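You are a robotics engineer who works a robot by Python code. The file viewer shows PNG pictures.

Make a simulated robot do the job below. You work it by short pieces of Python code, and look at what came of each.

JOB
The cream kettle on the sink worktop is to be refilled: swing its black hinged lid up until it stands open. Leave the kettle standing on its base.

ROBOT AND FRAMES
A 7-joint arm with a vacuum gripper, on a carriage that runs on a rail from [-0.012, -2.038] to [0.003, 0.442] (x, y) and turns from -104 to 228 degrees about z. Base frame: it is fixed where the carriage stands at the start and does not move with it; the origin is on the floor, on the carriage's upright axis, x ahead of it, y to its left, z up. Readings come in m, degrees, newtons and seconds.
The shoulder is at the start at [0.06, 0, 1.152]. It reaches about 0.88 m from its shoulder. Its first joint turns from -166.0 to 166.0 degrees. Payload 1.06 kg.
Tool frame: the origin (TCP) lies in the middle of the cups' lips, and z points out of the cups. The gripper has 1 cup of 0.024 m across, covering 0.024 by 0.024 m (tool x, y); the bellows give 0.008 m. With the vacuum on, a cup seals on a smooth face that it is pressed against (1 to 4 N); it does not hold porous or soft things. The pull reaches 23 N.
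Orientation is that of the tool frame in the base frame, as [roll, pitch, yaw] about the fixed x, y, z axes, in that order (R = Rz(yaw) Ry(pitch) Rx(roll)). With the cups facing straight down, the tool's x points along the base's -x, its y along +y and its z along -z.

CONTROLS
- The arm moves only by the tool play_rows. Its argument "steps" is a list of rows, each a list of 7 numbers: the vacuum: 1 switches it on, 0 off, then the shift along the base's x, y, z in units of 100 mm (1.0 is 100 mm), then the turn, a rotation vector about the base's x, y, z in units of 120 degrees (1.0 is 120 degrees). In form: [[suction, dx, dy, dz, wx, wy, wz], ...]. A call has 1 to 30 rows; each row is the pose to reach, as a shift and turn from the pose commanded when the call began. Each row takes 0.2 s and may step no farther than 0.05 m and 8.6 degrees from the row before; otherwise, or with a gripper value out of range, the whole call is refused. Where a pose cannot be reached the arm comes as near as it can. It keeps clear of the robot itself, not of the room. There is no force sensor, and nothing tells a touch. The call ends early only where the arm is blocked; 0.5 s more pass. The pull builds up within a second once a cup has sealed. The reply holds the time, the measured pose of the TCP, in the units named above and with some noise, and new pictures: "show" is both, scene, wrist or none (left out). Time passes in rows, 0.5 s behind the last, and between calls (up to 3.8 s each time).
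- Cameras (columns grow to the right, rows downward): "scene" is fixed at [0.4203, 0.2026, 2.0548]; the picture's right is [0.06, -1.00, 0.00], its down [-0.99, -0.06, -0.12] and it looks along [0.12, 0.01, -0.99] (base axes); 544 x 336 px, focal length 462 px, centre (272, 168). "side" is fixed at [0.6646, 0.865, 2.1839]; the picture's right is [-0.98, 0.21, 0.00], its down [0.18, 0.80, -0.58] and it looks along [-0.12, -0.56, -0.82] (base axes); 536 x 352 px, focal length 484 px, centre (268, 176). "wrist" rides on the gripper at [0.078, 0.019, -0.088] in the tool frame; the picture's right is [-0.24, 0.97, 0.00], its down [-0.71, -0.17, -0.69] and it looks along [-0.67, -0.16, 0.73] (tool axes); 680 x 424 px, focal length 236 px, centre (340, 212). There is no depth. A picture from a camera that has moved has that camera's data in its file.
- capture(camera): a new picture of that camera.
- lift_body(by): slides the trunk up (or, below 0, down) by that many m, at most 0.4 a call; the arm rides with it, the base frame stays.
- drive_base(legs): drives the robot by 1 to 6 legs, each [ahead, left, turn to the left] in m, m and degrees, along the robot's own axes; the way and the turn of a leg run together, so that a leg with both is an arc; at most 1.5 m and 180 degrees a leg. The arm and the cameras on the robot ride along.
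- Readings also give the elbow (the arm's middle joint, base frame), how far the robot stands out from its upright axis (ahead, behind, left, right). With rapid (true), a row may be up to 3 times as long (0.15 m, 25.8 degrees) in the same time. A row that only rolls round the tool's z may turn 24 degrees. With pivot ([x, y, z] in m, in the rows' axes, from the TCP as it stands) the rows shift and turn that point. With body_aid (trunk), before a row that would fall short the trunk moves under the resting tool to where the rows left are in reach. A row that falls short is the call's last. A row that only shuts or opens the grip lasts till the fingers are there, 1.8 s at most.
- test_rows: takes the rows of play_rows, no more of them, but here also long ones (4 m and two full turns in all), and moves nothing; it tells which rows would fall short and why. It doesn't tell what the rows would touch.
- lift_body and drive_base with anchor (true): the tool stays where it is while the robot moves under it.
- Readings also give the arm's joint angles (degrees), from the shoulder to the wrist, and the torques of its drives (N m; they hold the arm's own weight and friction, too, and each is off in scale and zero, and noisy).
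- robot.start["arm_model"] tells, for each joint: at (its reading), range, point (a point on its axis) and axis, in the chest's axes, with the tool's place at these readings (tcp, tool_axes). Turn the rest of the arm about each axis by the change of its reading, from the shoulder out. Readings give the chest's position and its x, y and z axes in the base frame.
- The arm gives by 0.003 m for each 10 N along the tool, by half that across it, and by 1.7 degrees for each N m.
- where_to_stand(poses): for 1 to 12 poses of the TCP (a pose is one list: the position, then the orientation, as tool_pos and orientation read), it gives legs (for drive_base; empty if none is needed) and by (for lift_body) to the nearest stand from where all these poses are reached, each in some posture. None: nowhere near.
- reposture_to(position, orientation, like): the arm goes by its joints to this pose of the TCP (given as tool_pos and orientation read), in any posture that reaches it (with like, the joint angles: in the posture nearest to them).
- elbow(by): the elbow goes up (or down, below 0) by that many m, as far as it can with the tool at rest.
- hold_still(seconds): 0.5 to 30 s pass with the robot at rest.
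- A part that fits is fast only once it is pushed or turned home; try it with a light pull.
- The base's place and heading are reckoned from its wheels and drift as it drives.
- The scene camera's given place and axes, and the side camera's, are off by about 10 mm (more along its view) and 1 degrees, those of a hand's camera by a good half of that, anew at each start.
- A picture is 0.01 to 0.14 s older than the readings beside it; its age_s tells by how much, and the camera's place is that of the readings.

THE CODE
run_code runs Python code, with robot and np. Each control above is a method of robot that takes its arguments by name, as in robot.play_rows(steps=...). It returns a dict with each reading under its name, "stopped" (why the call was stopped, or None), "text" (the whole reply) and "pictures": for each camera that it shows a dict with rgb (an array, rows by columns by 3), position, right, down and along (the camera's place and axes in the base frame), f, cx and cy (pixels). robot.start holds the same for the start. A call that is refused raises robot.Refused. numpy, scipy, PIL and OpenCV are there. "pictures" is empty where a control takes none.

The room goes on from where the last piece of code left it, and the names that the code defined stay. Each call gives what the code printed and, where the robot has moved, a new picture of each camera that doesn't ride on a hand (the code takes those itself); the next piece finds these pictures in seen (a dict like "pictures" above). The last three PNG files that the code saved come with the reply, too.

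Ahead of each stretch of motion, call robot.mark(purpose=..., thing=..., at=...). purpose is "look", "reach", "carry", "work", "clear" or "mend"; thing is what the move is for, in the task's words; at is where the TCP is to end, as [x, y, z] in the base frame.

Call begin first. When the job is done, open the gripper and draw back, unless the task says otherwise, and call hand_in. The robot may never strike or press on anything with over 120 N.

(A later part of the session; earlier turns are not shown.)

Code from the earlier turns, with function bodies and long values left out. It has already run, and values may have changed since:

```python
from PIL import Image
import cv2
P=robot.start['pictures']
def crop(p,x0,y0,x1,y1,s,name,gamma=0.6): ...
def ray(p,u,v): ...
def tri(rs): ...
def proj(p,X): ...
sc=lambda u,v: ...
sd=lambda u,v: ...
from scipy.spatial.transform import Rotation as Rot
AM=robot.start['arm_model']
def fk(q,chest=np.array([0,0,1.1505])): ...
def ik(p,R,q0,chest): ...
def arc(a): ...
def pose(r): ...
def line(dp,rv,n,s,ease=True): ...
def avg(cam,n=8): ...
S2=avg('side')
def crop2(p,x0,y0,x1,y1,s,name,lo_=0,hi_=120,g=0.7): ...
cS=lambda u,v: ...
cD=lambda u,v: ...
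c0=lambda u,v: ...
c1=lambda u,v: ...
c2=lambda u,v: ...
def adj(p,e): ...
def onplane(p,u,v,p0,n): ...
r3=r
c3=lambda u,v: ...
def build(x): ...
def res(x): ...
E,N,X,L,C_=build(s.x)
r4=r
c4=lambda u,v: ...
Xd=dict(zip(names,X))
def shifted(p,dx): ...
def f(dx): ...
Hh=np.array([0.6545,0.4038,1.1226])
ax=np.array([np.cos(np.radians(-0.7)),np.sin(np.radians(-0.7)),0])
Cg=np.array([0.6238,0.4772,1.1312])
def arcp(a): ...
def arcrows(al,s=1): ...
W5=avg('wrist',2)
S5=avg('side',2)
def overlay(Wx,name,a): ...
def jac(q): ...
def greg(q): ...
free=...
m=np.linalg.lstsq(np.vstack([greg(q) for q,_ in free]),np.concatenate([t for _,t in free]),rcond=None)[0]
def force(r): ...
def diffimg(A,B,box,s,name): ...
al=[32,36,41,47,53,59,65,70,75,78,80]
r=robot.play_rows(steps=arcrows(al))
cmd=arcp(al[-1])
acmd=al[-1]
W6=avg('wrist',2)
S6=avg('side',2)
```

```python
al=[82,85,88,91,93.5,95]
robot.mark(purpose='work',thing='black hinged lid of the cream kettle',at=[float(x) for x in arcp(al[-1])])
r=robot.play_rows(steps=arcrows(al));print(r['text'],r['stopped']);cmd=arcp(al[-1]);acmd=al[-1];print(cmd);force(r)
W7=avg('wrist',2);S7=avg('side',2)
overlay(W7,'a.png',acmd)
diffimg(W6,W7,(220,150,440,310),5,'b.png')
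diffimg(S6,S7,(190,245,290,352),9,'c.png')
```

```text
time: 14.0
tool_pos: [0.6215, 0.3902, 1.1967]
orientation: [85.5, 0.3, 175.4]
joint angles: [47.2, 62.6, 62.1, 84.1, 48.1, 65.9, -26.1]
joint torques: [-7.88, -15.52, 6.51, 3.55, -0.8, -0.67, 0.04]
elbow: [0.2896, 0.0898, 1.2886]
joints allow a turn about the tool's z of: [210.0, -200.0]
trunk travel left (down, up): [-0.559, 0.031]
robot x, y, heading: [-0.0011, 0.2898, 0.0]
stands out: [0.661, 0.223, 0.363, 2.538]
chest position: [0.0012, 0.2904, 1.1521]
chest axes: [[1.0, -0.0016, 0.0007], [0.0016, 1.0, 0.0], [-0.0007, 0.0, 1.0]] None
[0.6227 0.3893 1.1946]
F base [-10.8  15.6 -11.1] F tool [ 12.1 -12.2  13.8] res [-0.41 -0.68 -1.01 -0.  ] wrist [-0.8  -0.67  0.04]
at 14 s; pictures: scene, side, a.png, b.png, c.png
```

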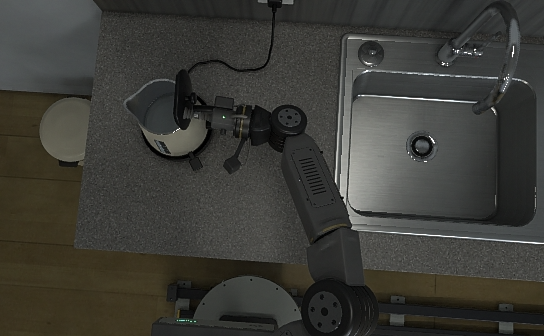

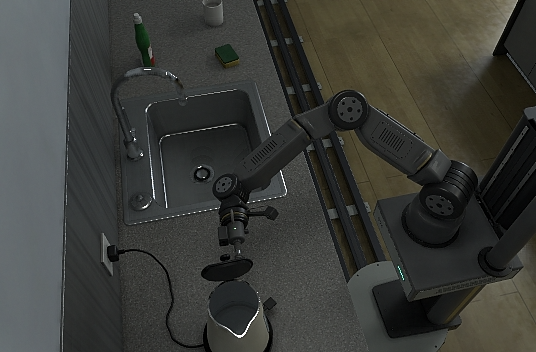

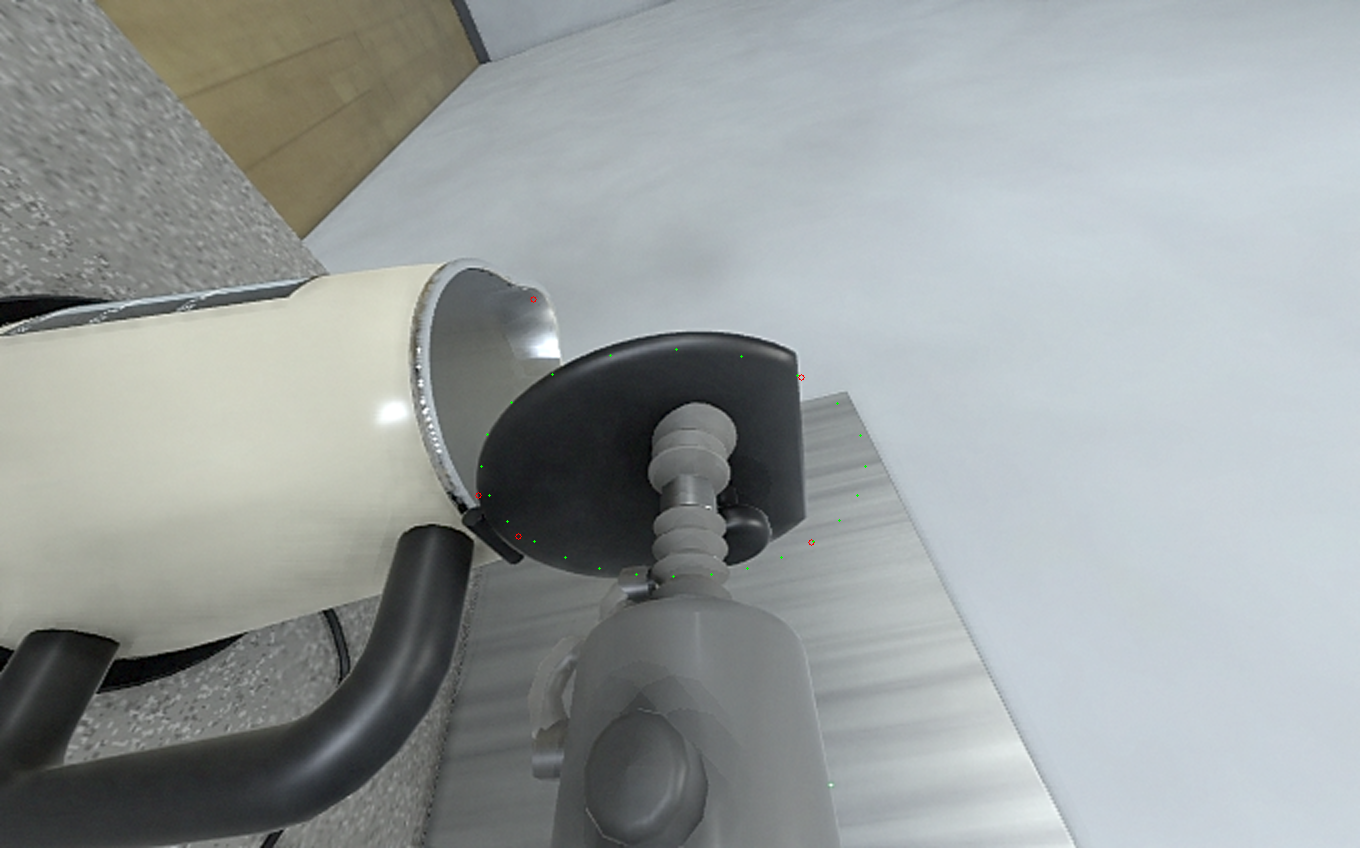

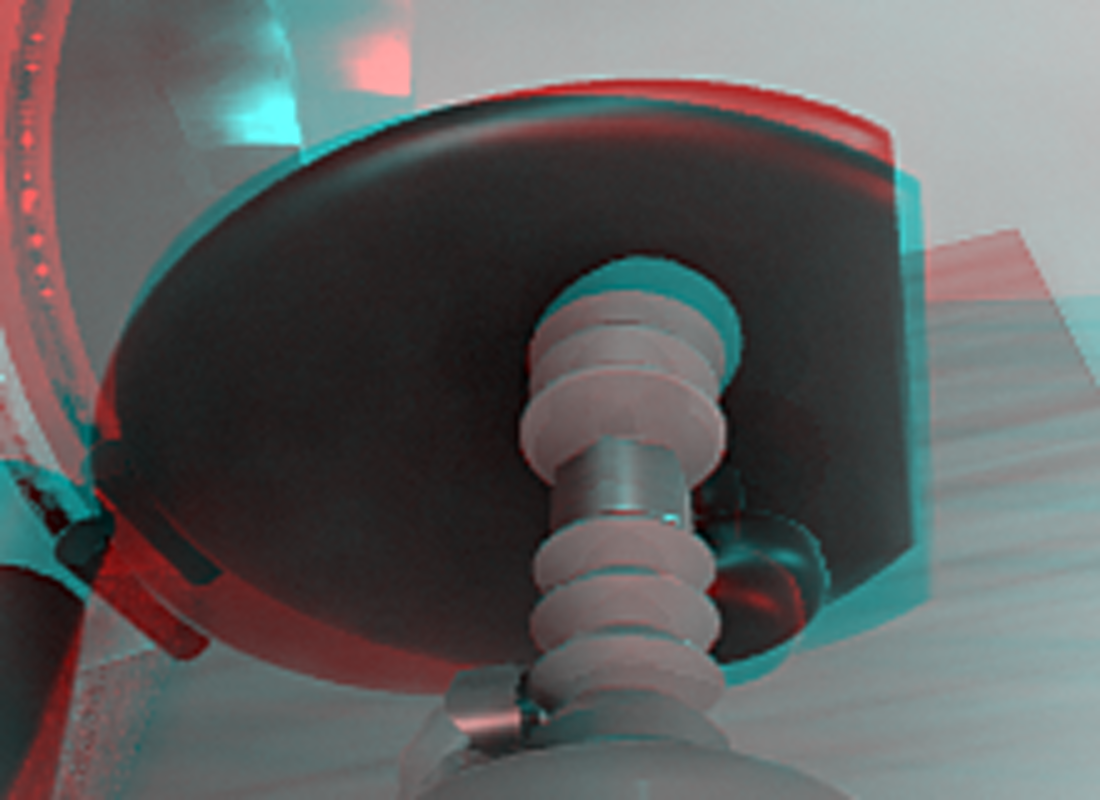

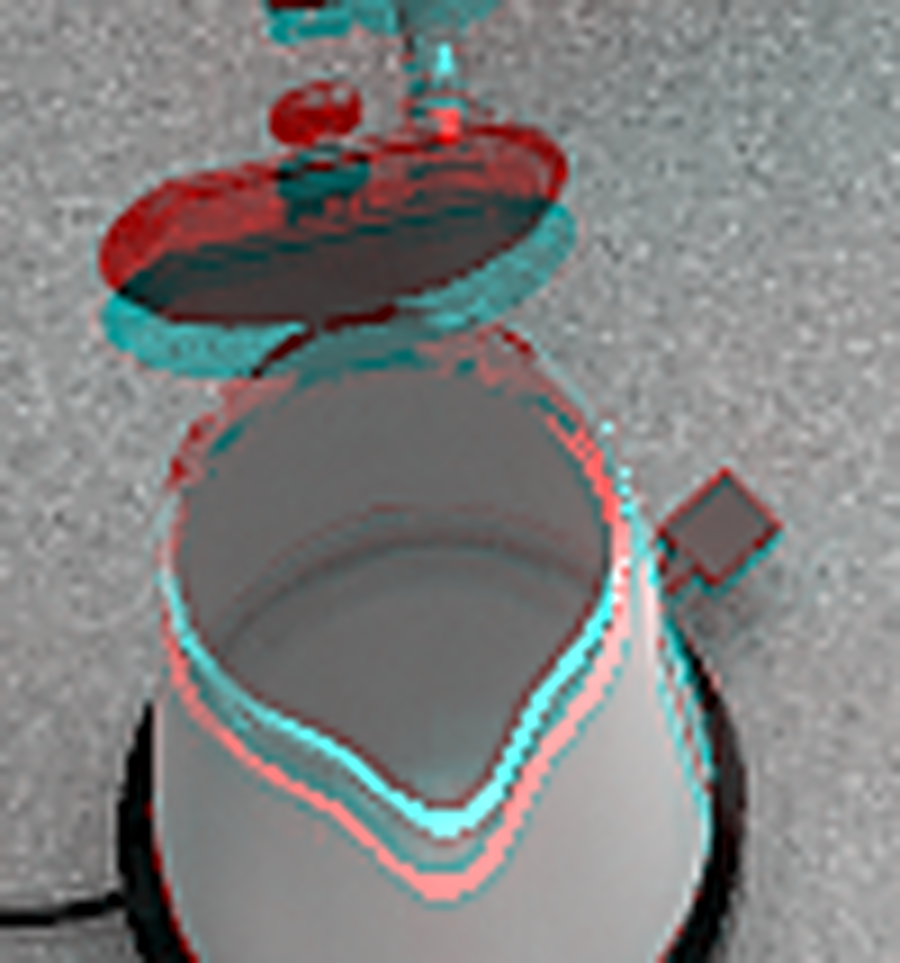

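```python
al=[93.5,91,88,85.5,83.5,82,81,80.3,80]
robot.mark(purpose='mend',thing='cream kettle',at=[float(x) for x in arcp(al[-1])])
r=robot.play_rows(steps=arcrows(al));print(r['text'],r['stopped']);cmd=arcp(al[-1]);acmd=al[-1];print(cmd);force(r)
W8=avg('wrist',2);S8=avg('side',2)
overlay(W8,'a.png',acmd)
diffimg(W6,W8,(0,90,440,380),3,'b.png')
diffimg(S6,S8,(190,245,290,352),9,'c.png')
```

```text
time: 15.8
tool_pos: [0.6229, 0.4079, 1.1967]
orientation: [99.7, 1.1, 175.6]
joint angles: [43.4, 54.1, 58.0, 83.4, 42.4, 62.9, -19.9]
joint torques: [-8.57, -15.33, 7.75, 3.02, -0.28, -0.12, 0.06]
elbow: [0.2876, 0.1178, 1.3319]
joints allow a turn about the tool's z of: [200.0, -210.0]
trunk travel left (down, up): [-0.559, 0.031]
robot x, y, heading: [-0.0011, 0.2898, 0.0]
stands out: [0.66, 0.223, 0.363, 2.538]
chest position: [0.0015, 0.2902, 1.1521]
chest axes: [[1.0, -0.0017, 0.0003], [0.0017, 1.0, 0.0001], [-0.0003, -0.0001, 1.0]] None
[0.623  0.4084 1.196 ]
F base [-12.2  17.  -11.5] F tool [13.6 -8.4 17.7] res [-0.19 -0.25 -0.43 -0.  ] wrist [-0.28 -0.12  0.06]
at 16 s; pictures: scene, side, a.png, b.png, c.png
```

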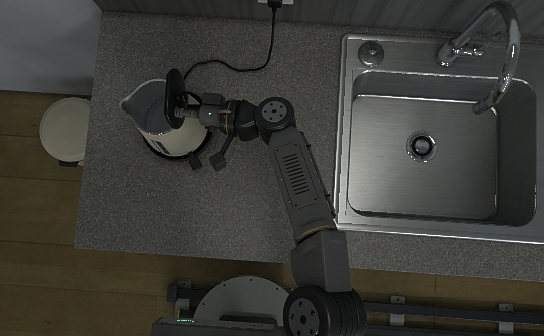

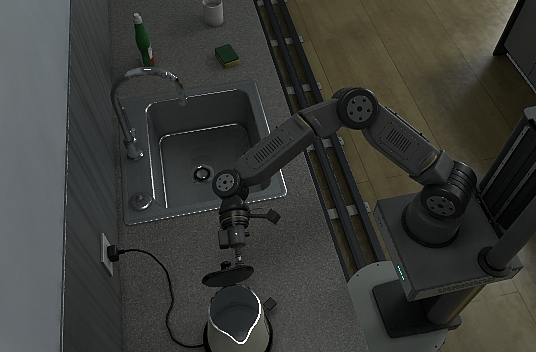

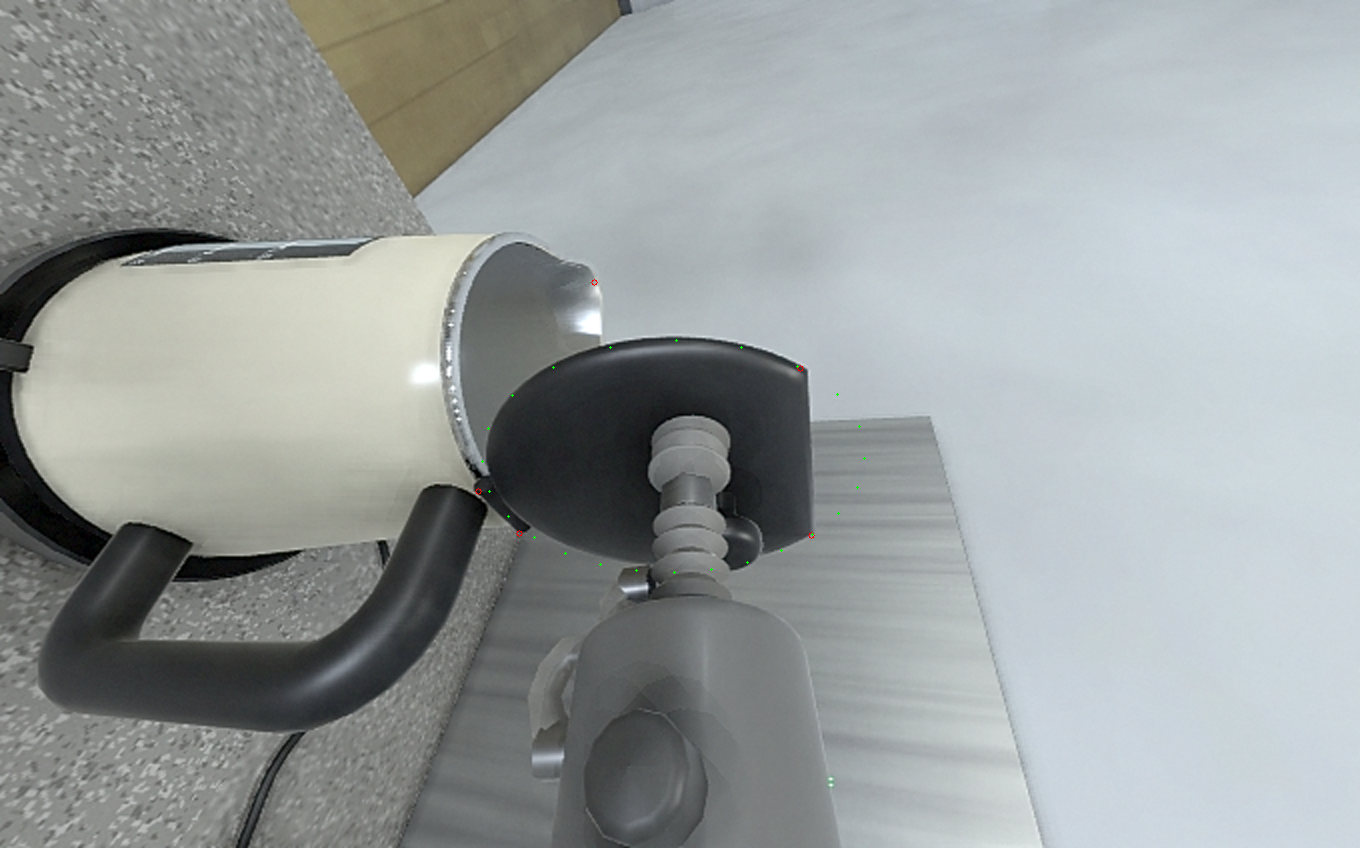

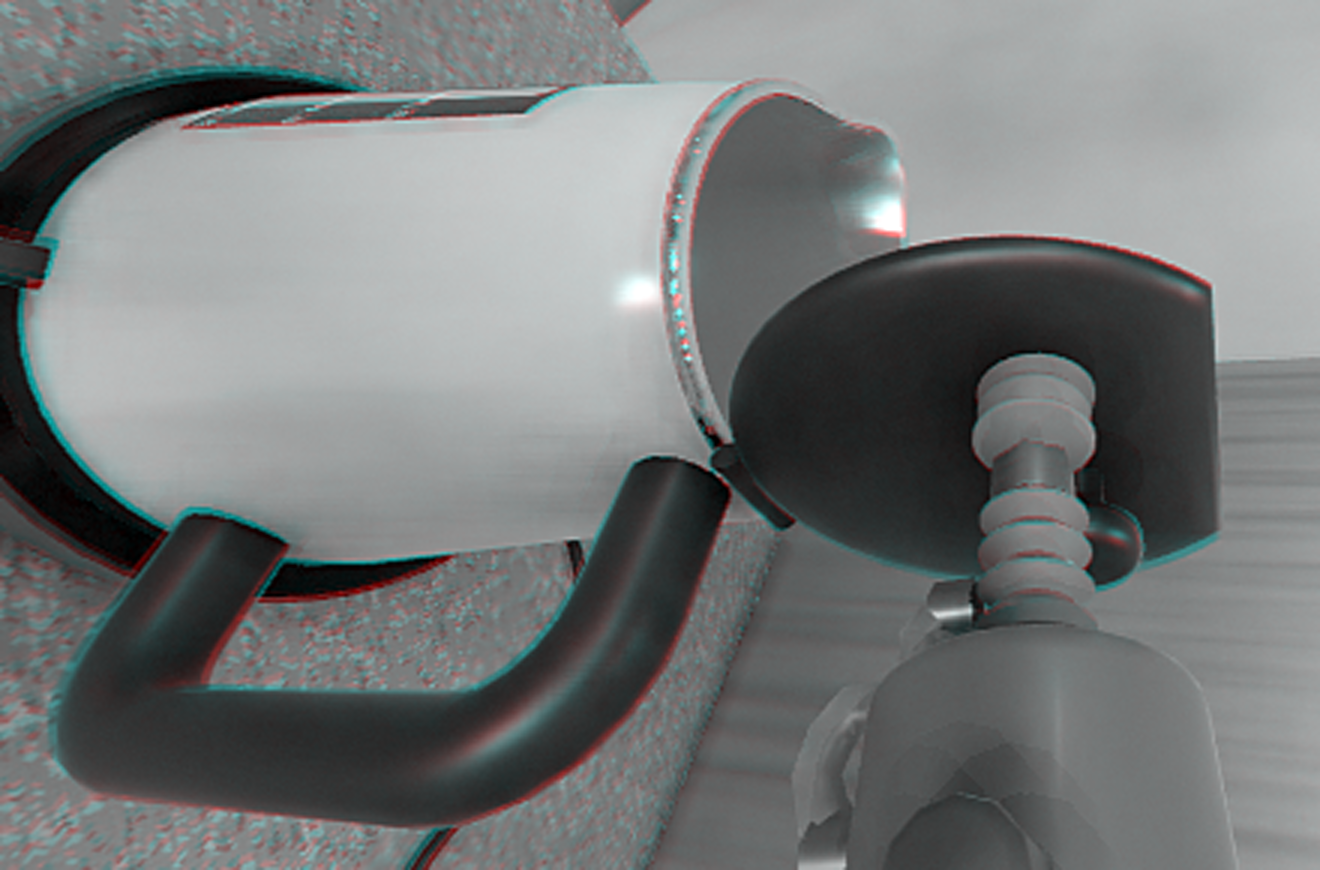

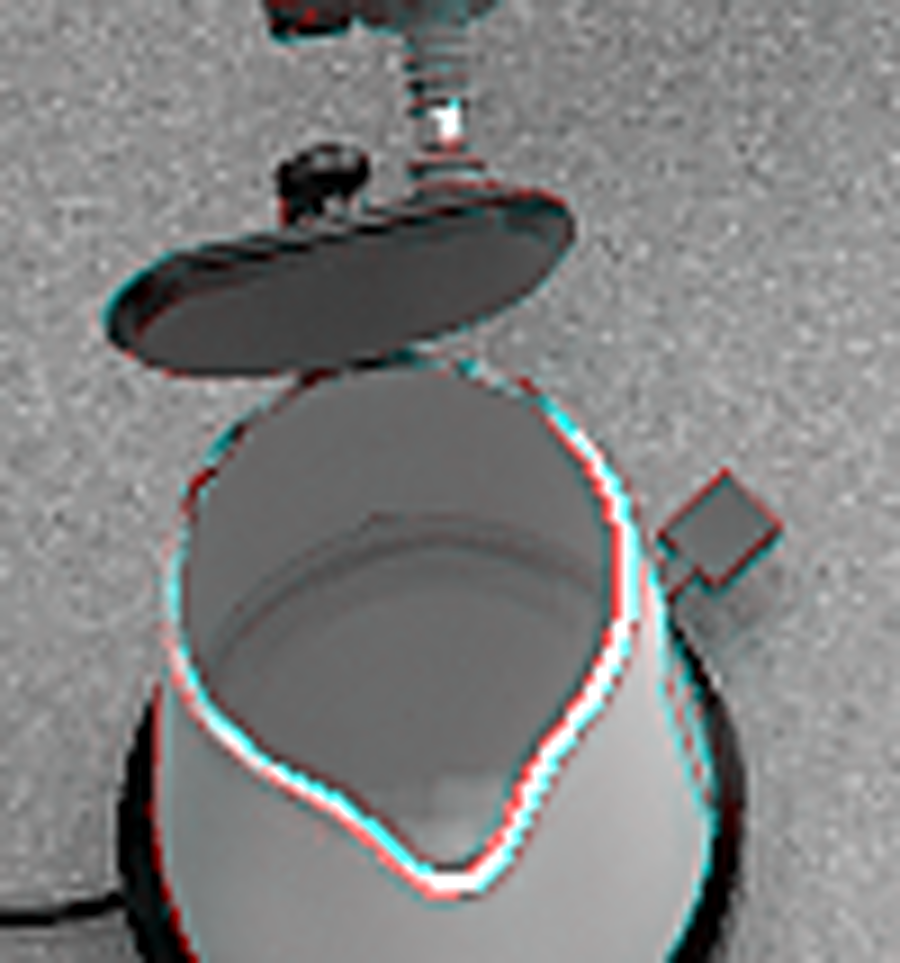

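```python
p,R=pose(r);back=-R[:,2]
ds=[0.0005,0.0015,0.0025,0.004,0.009,0.02,0.038,0.06,0.08,0.094,0.10]
pts=[back*d+np.array([0,0,0.03])*(d/0.1)**2 for d in ds]
rows=[[0]+[float(x) for x in q*10]+[0,0,0] for q in pts]
print(robot.test_rows(steps=rows)['text'])
robot.mark(purpose='clear',thing='black hinged lid of the cream kettle',at=[float(x) for x in cmd+pts[-1]])
r=robot.play_rows(steps=rows);print(r['text'],r['stopped']);force(r)
W9=avg('wrist',2);S9=avg('side',2);T9=avg('scene',2)
overlay(W9,'a.png',80)
diffimg(P['scene'],T9,(105,55,245,185),7,'b.png')
diffimg(S6,S9,(190,245,290,352),9,'c.png')
```

```text
every row is in reach
time: 18.9
tool_pos: [0.614, 0.3094, 1.2419]
orientation: [99.9, 1.2, 175.6]
joint angles: [51.4, 51.9, 58.1, 76.9, 39.7, 75.8, -14.7]
joint torques: [-0.05, -18.49, 5.14, -5.83, 0.51, 0.12, 0.06]
elbow: [0.2563, 0.0944, 1.3426]
joints allow a turn about the tool's z of: [200.0, -210.0]
trunk travel left (down, up): [-0.559, 0.031]
robot x, y, heading: [-0.0011, 0.2898, 0.0]
stands out: [0.65, 0.223, 0.363, 2.538]
chest position: [0.002, 0.2897, 1.153]
chest axes: [[1.0, -0.0016, 0.0001], [0.0016, 1.0, 0.0], [-0.0001, 0.0, 1.0]] None
F base [ 3.1 -1.3 -0.8] F tool [-3.1 -1.  -0.9] res [-0.23 -0.3  -0.57 -0.  ] wrist [0.51 0.12 0.06]
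at 19 s; pictures: scene, side, a.png, b.png, c.png
```

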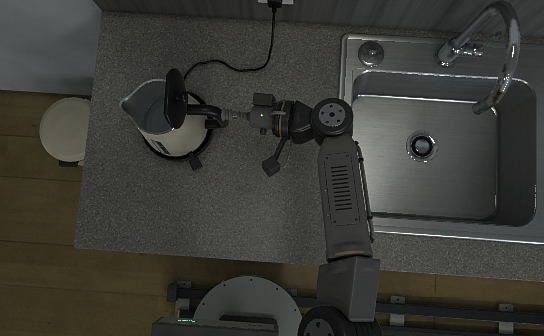

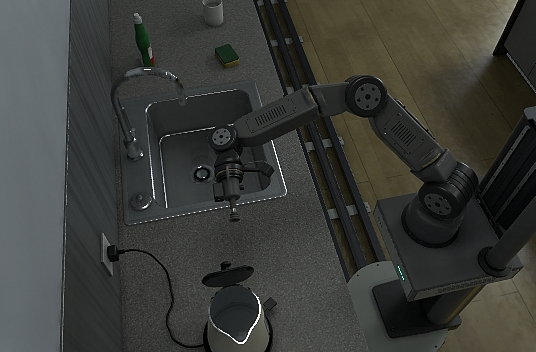

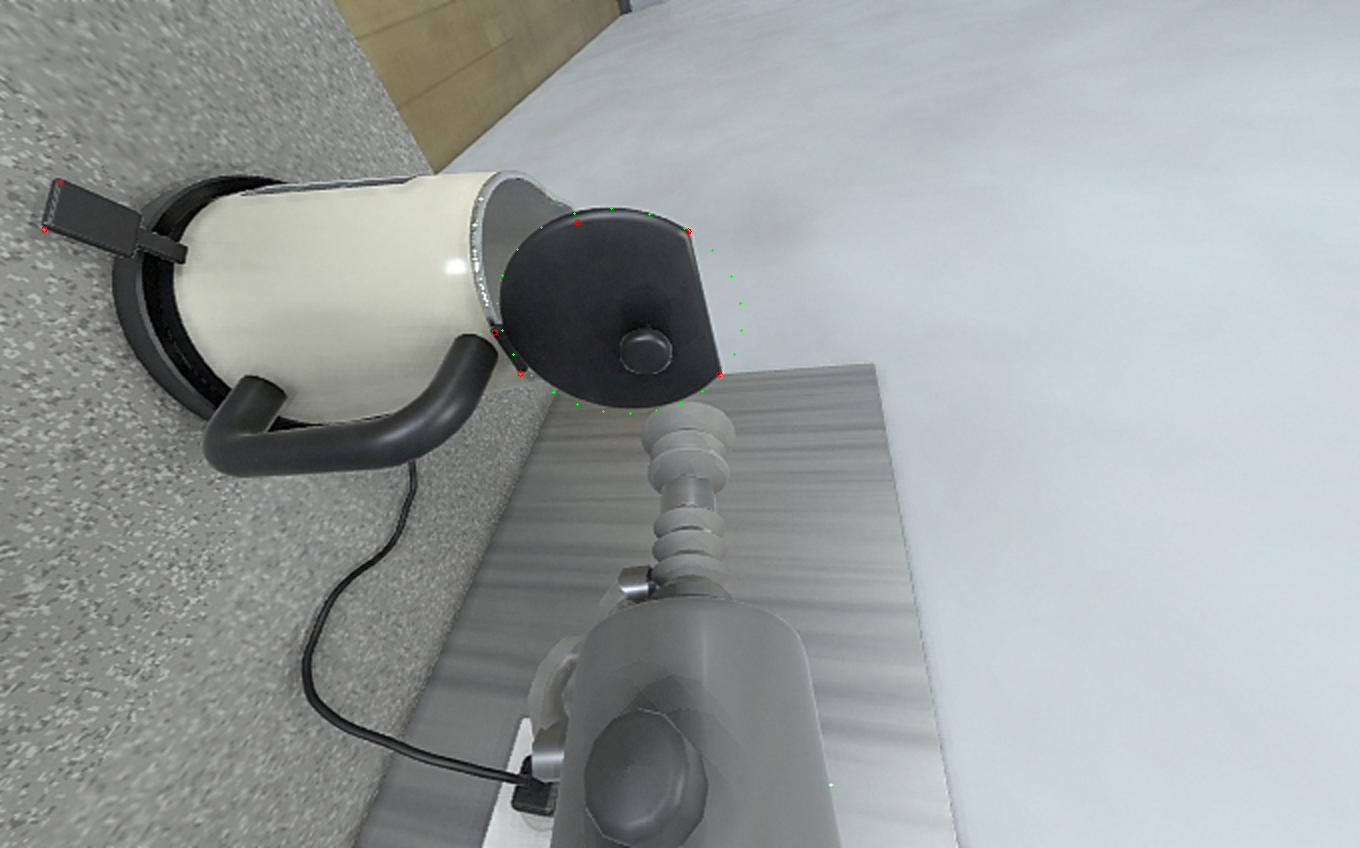

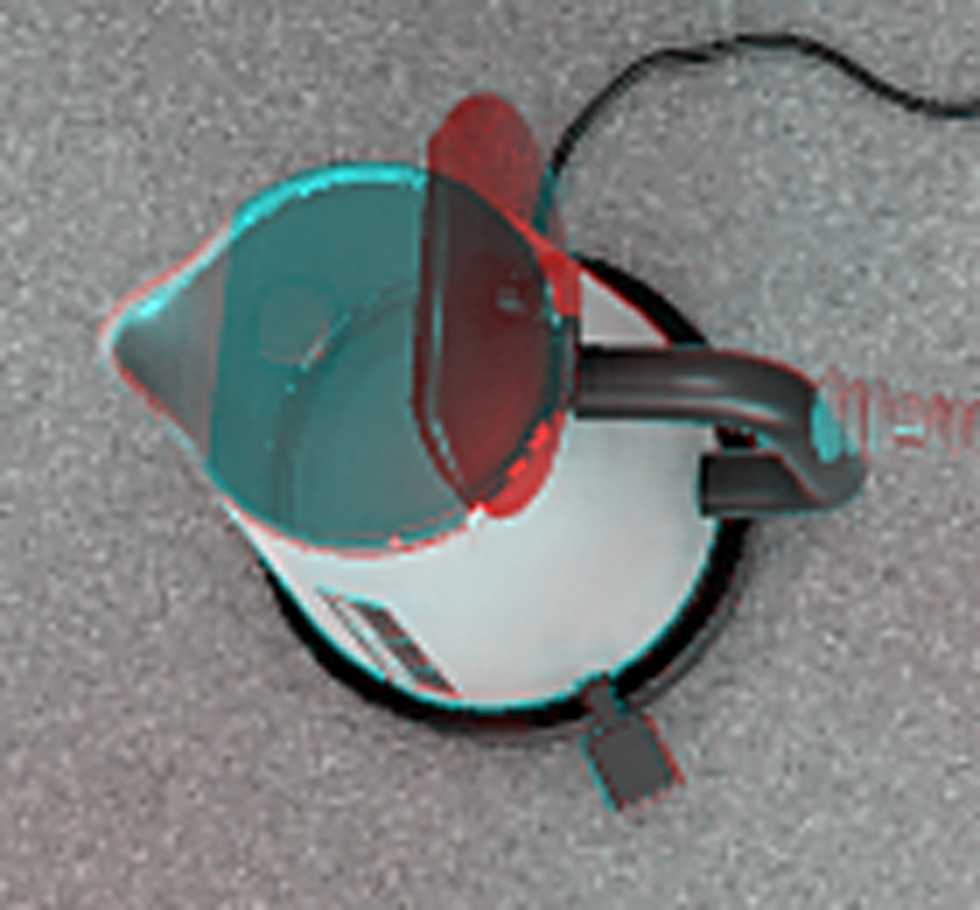

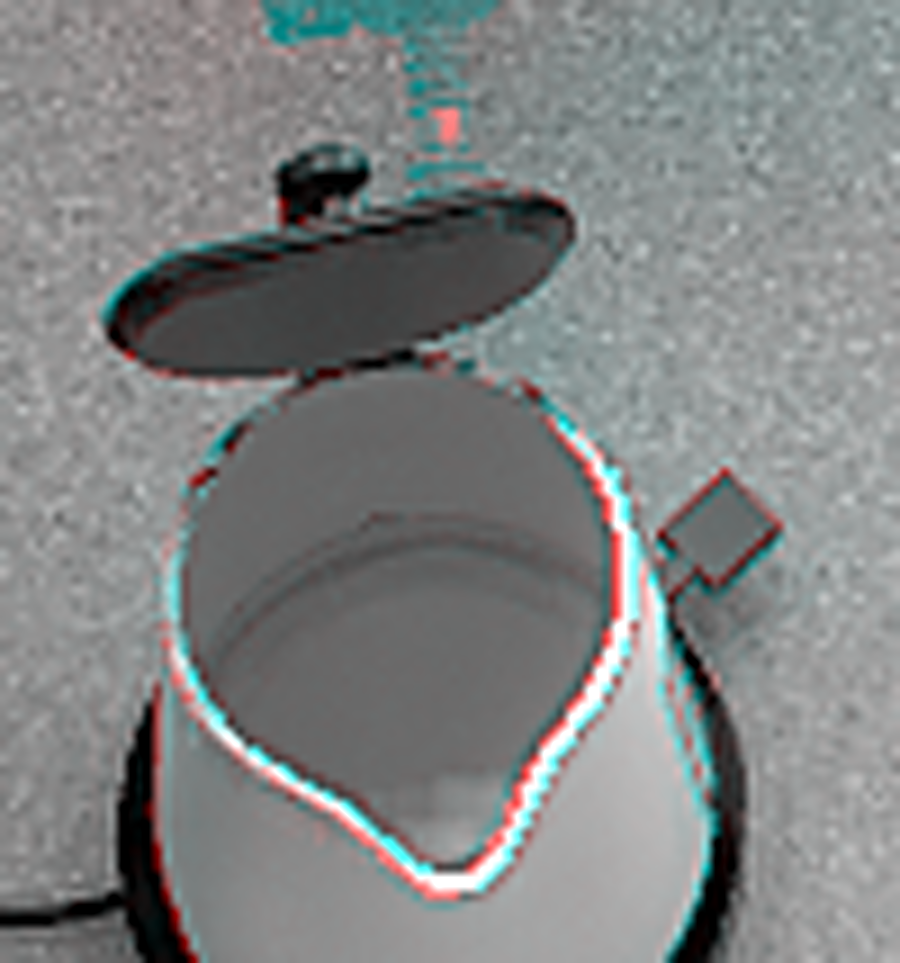

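```python
r=robot.hold_still(seconds=3)
W10=avg('wrist',2);S10=avg('side',2)
diffimg(W9,W10,(0,60,400,260),3,'a.png')
diffimg(S9,S10,(190,245,290,352),8,'c.png')
```

```text
at 22 s; pictures: scene, side, a.png, c.png
```

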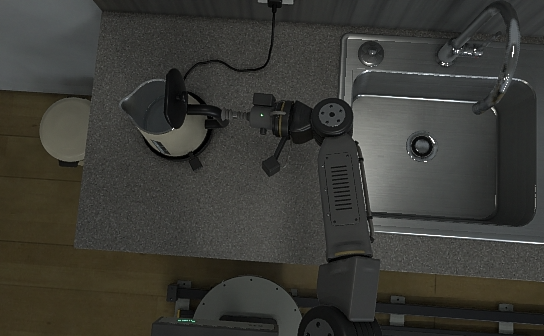

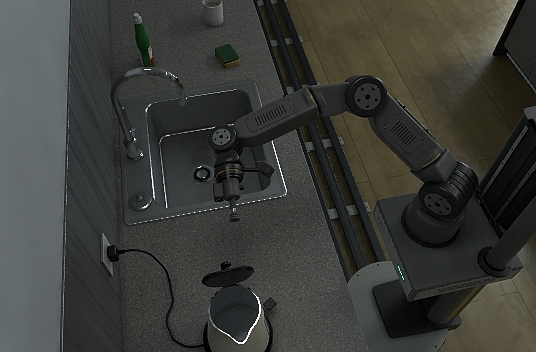

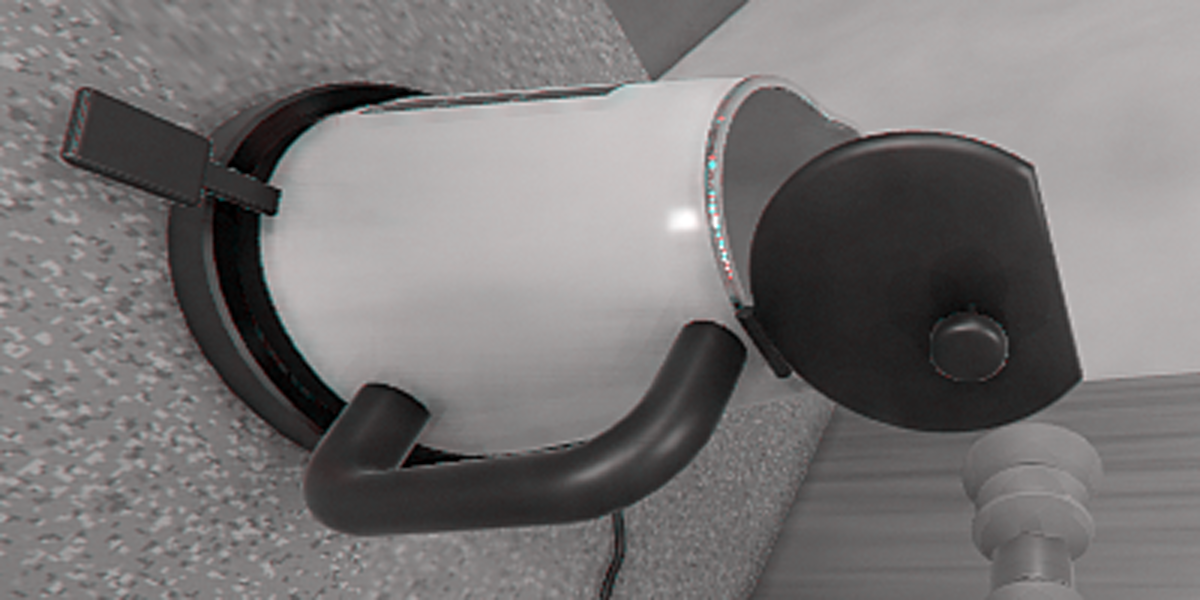

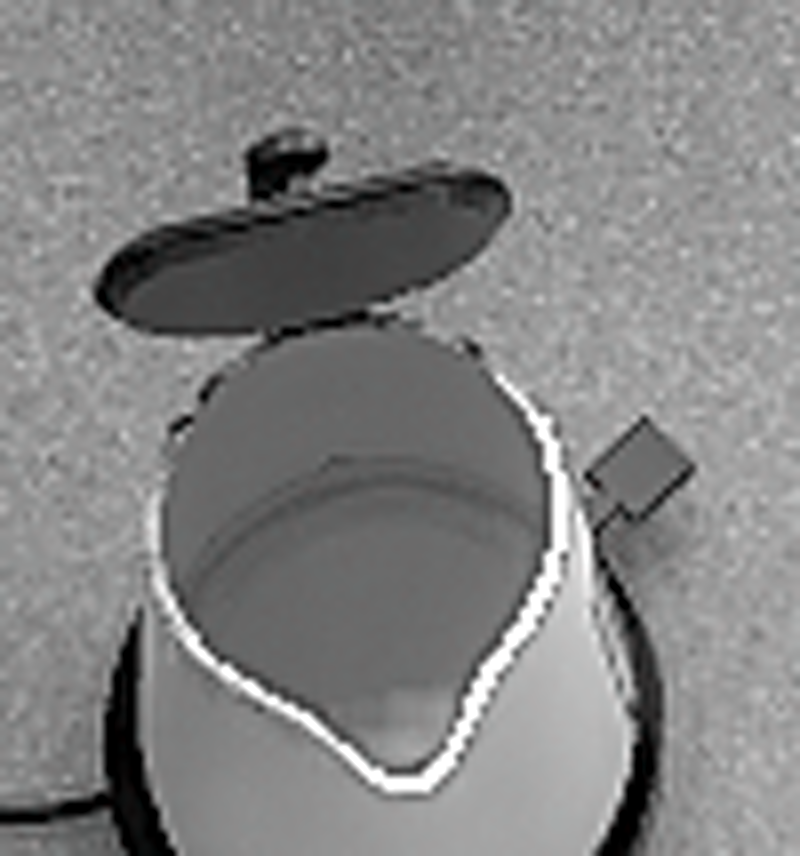

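Request:
hand_in()

```text
Handed in.
```

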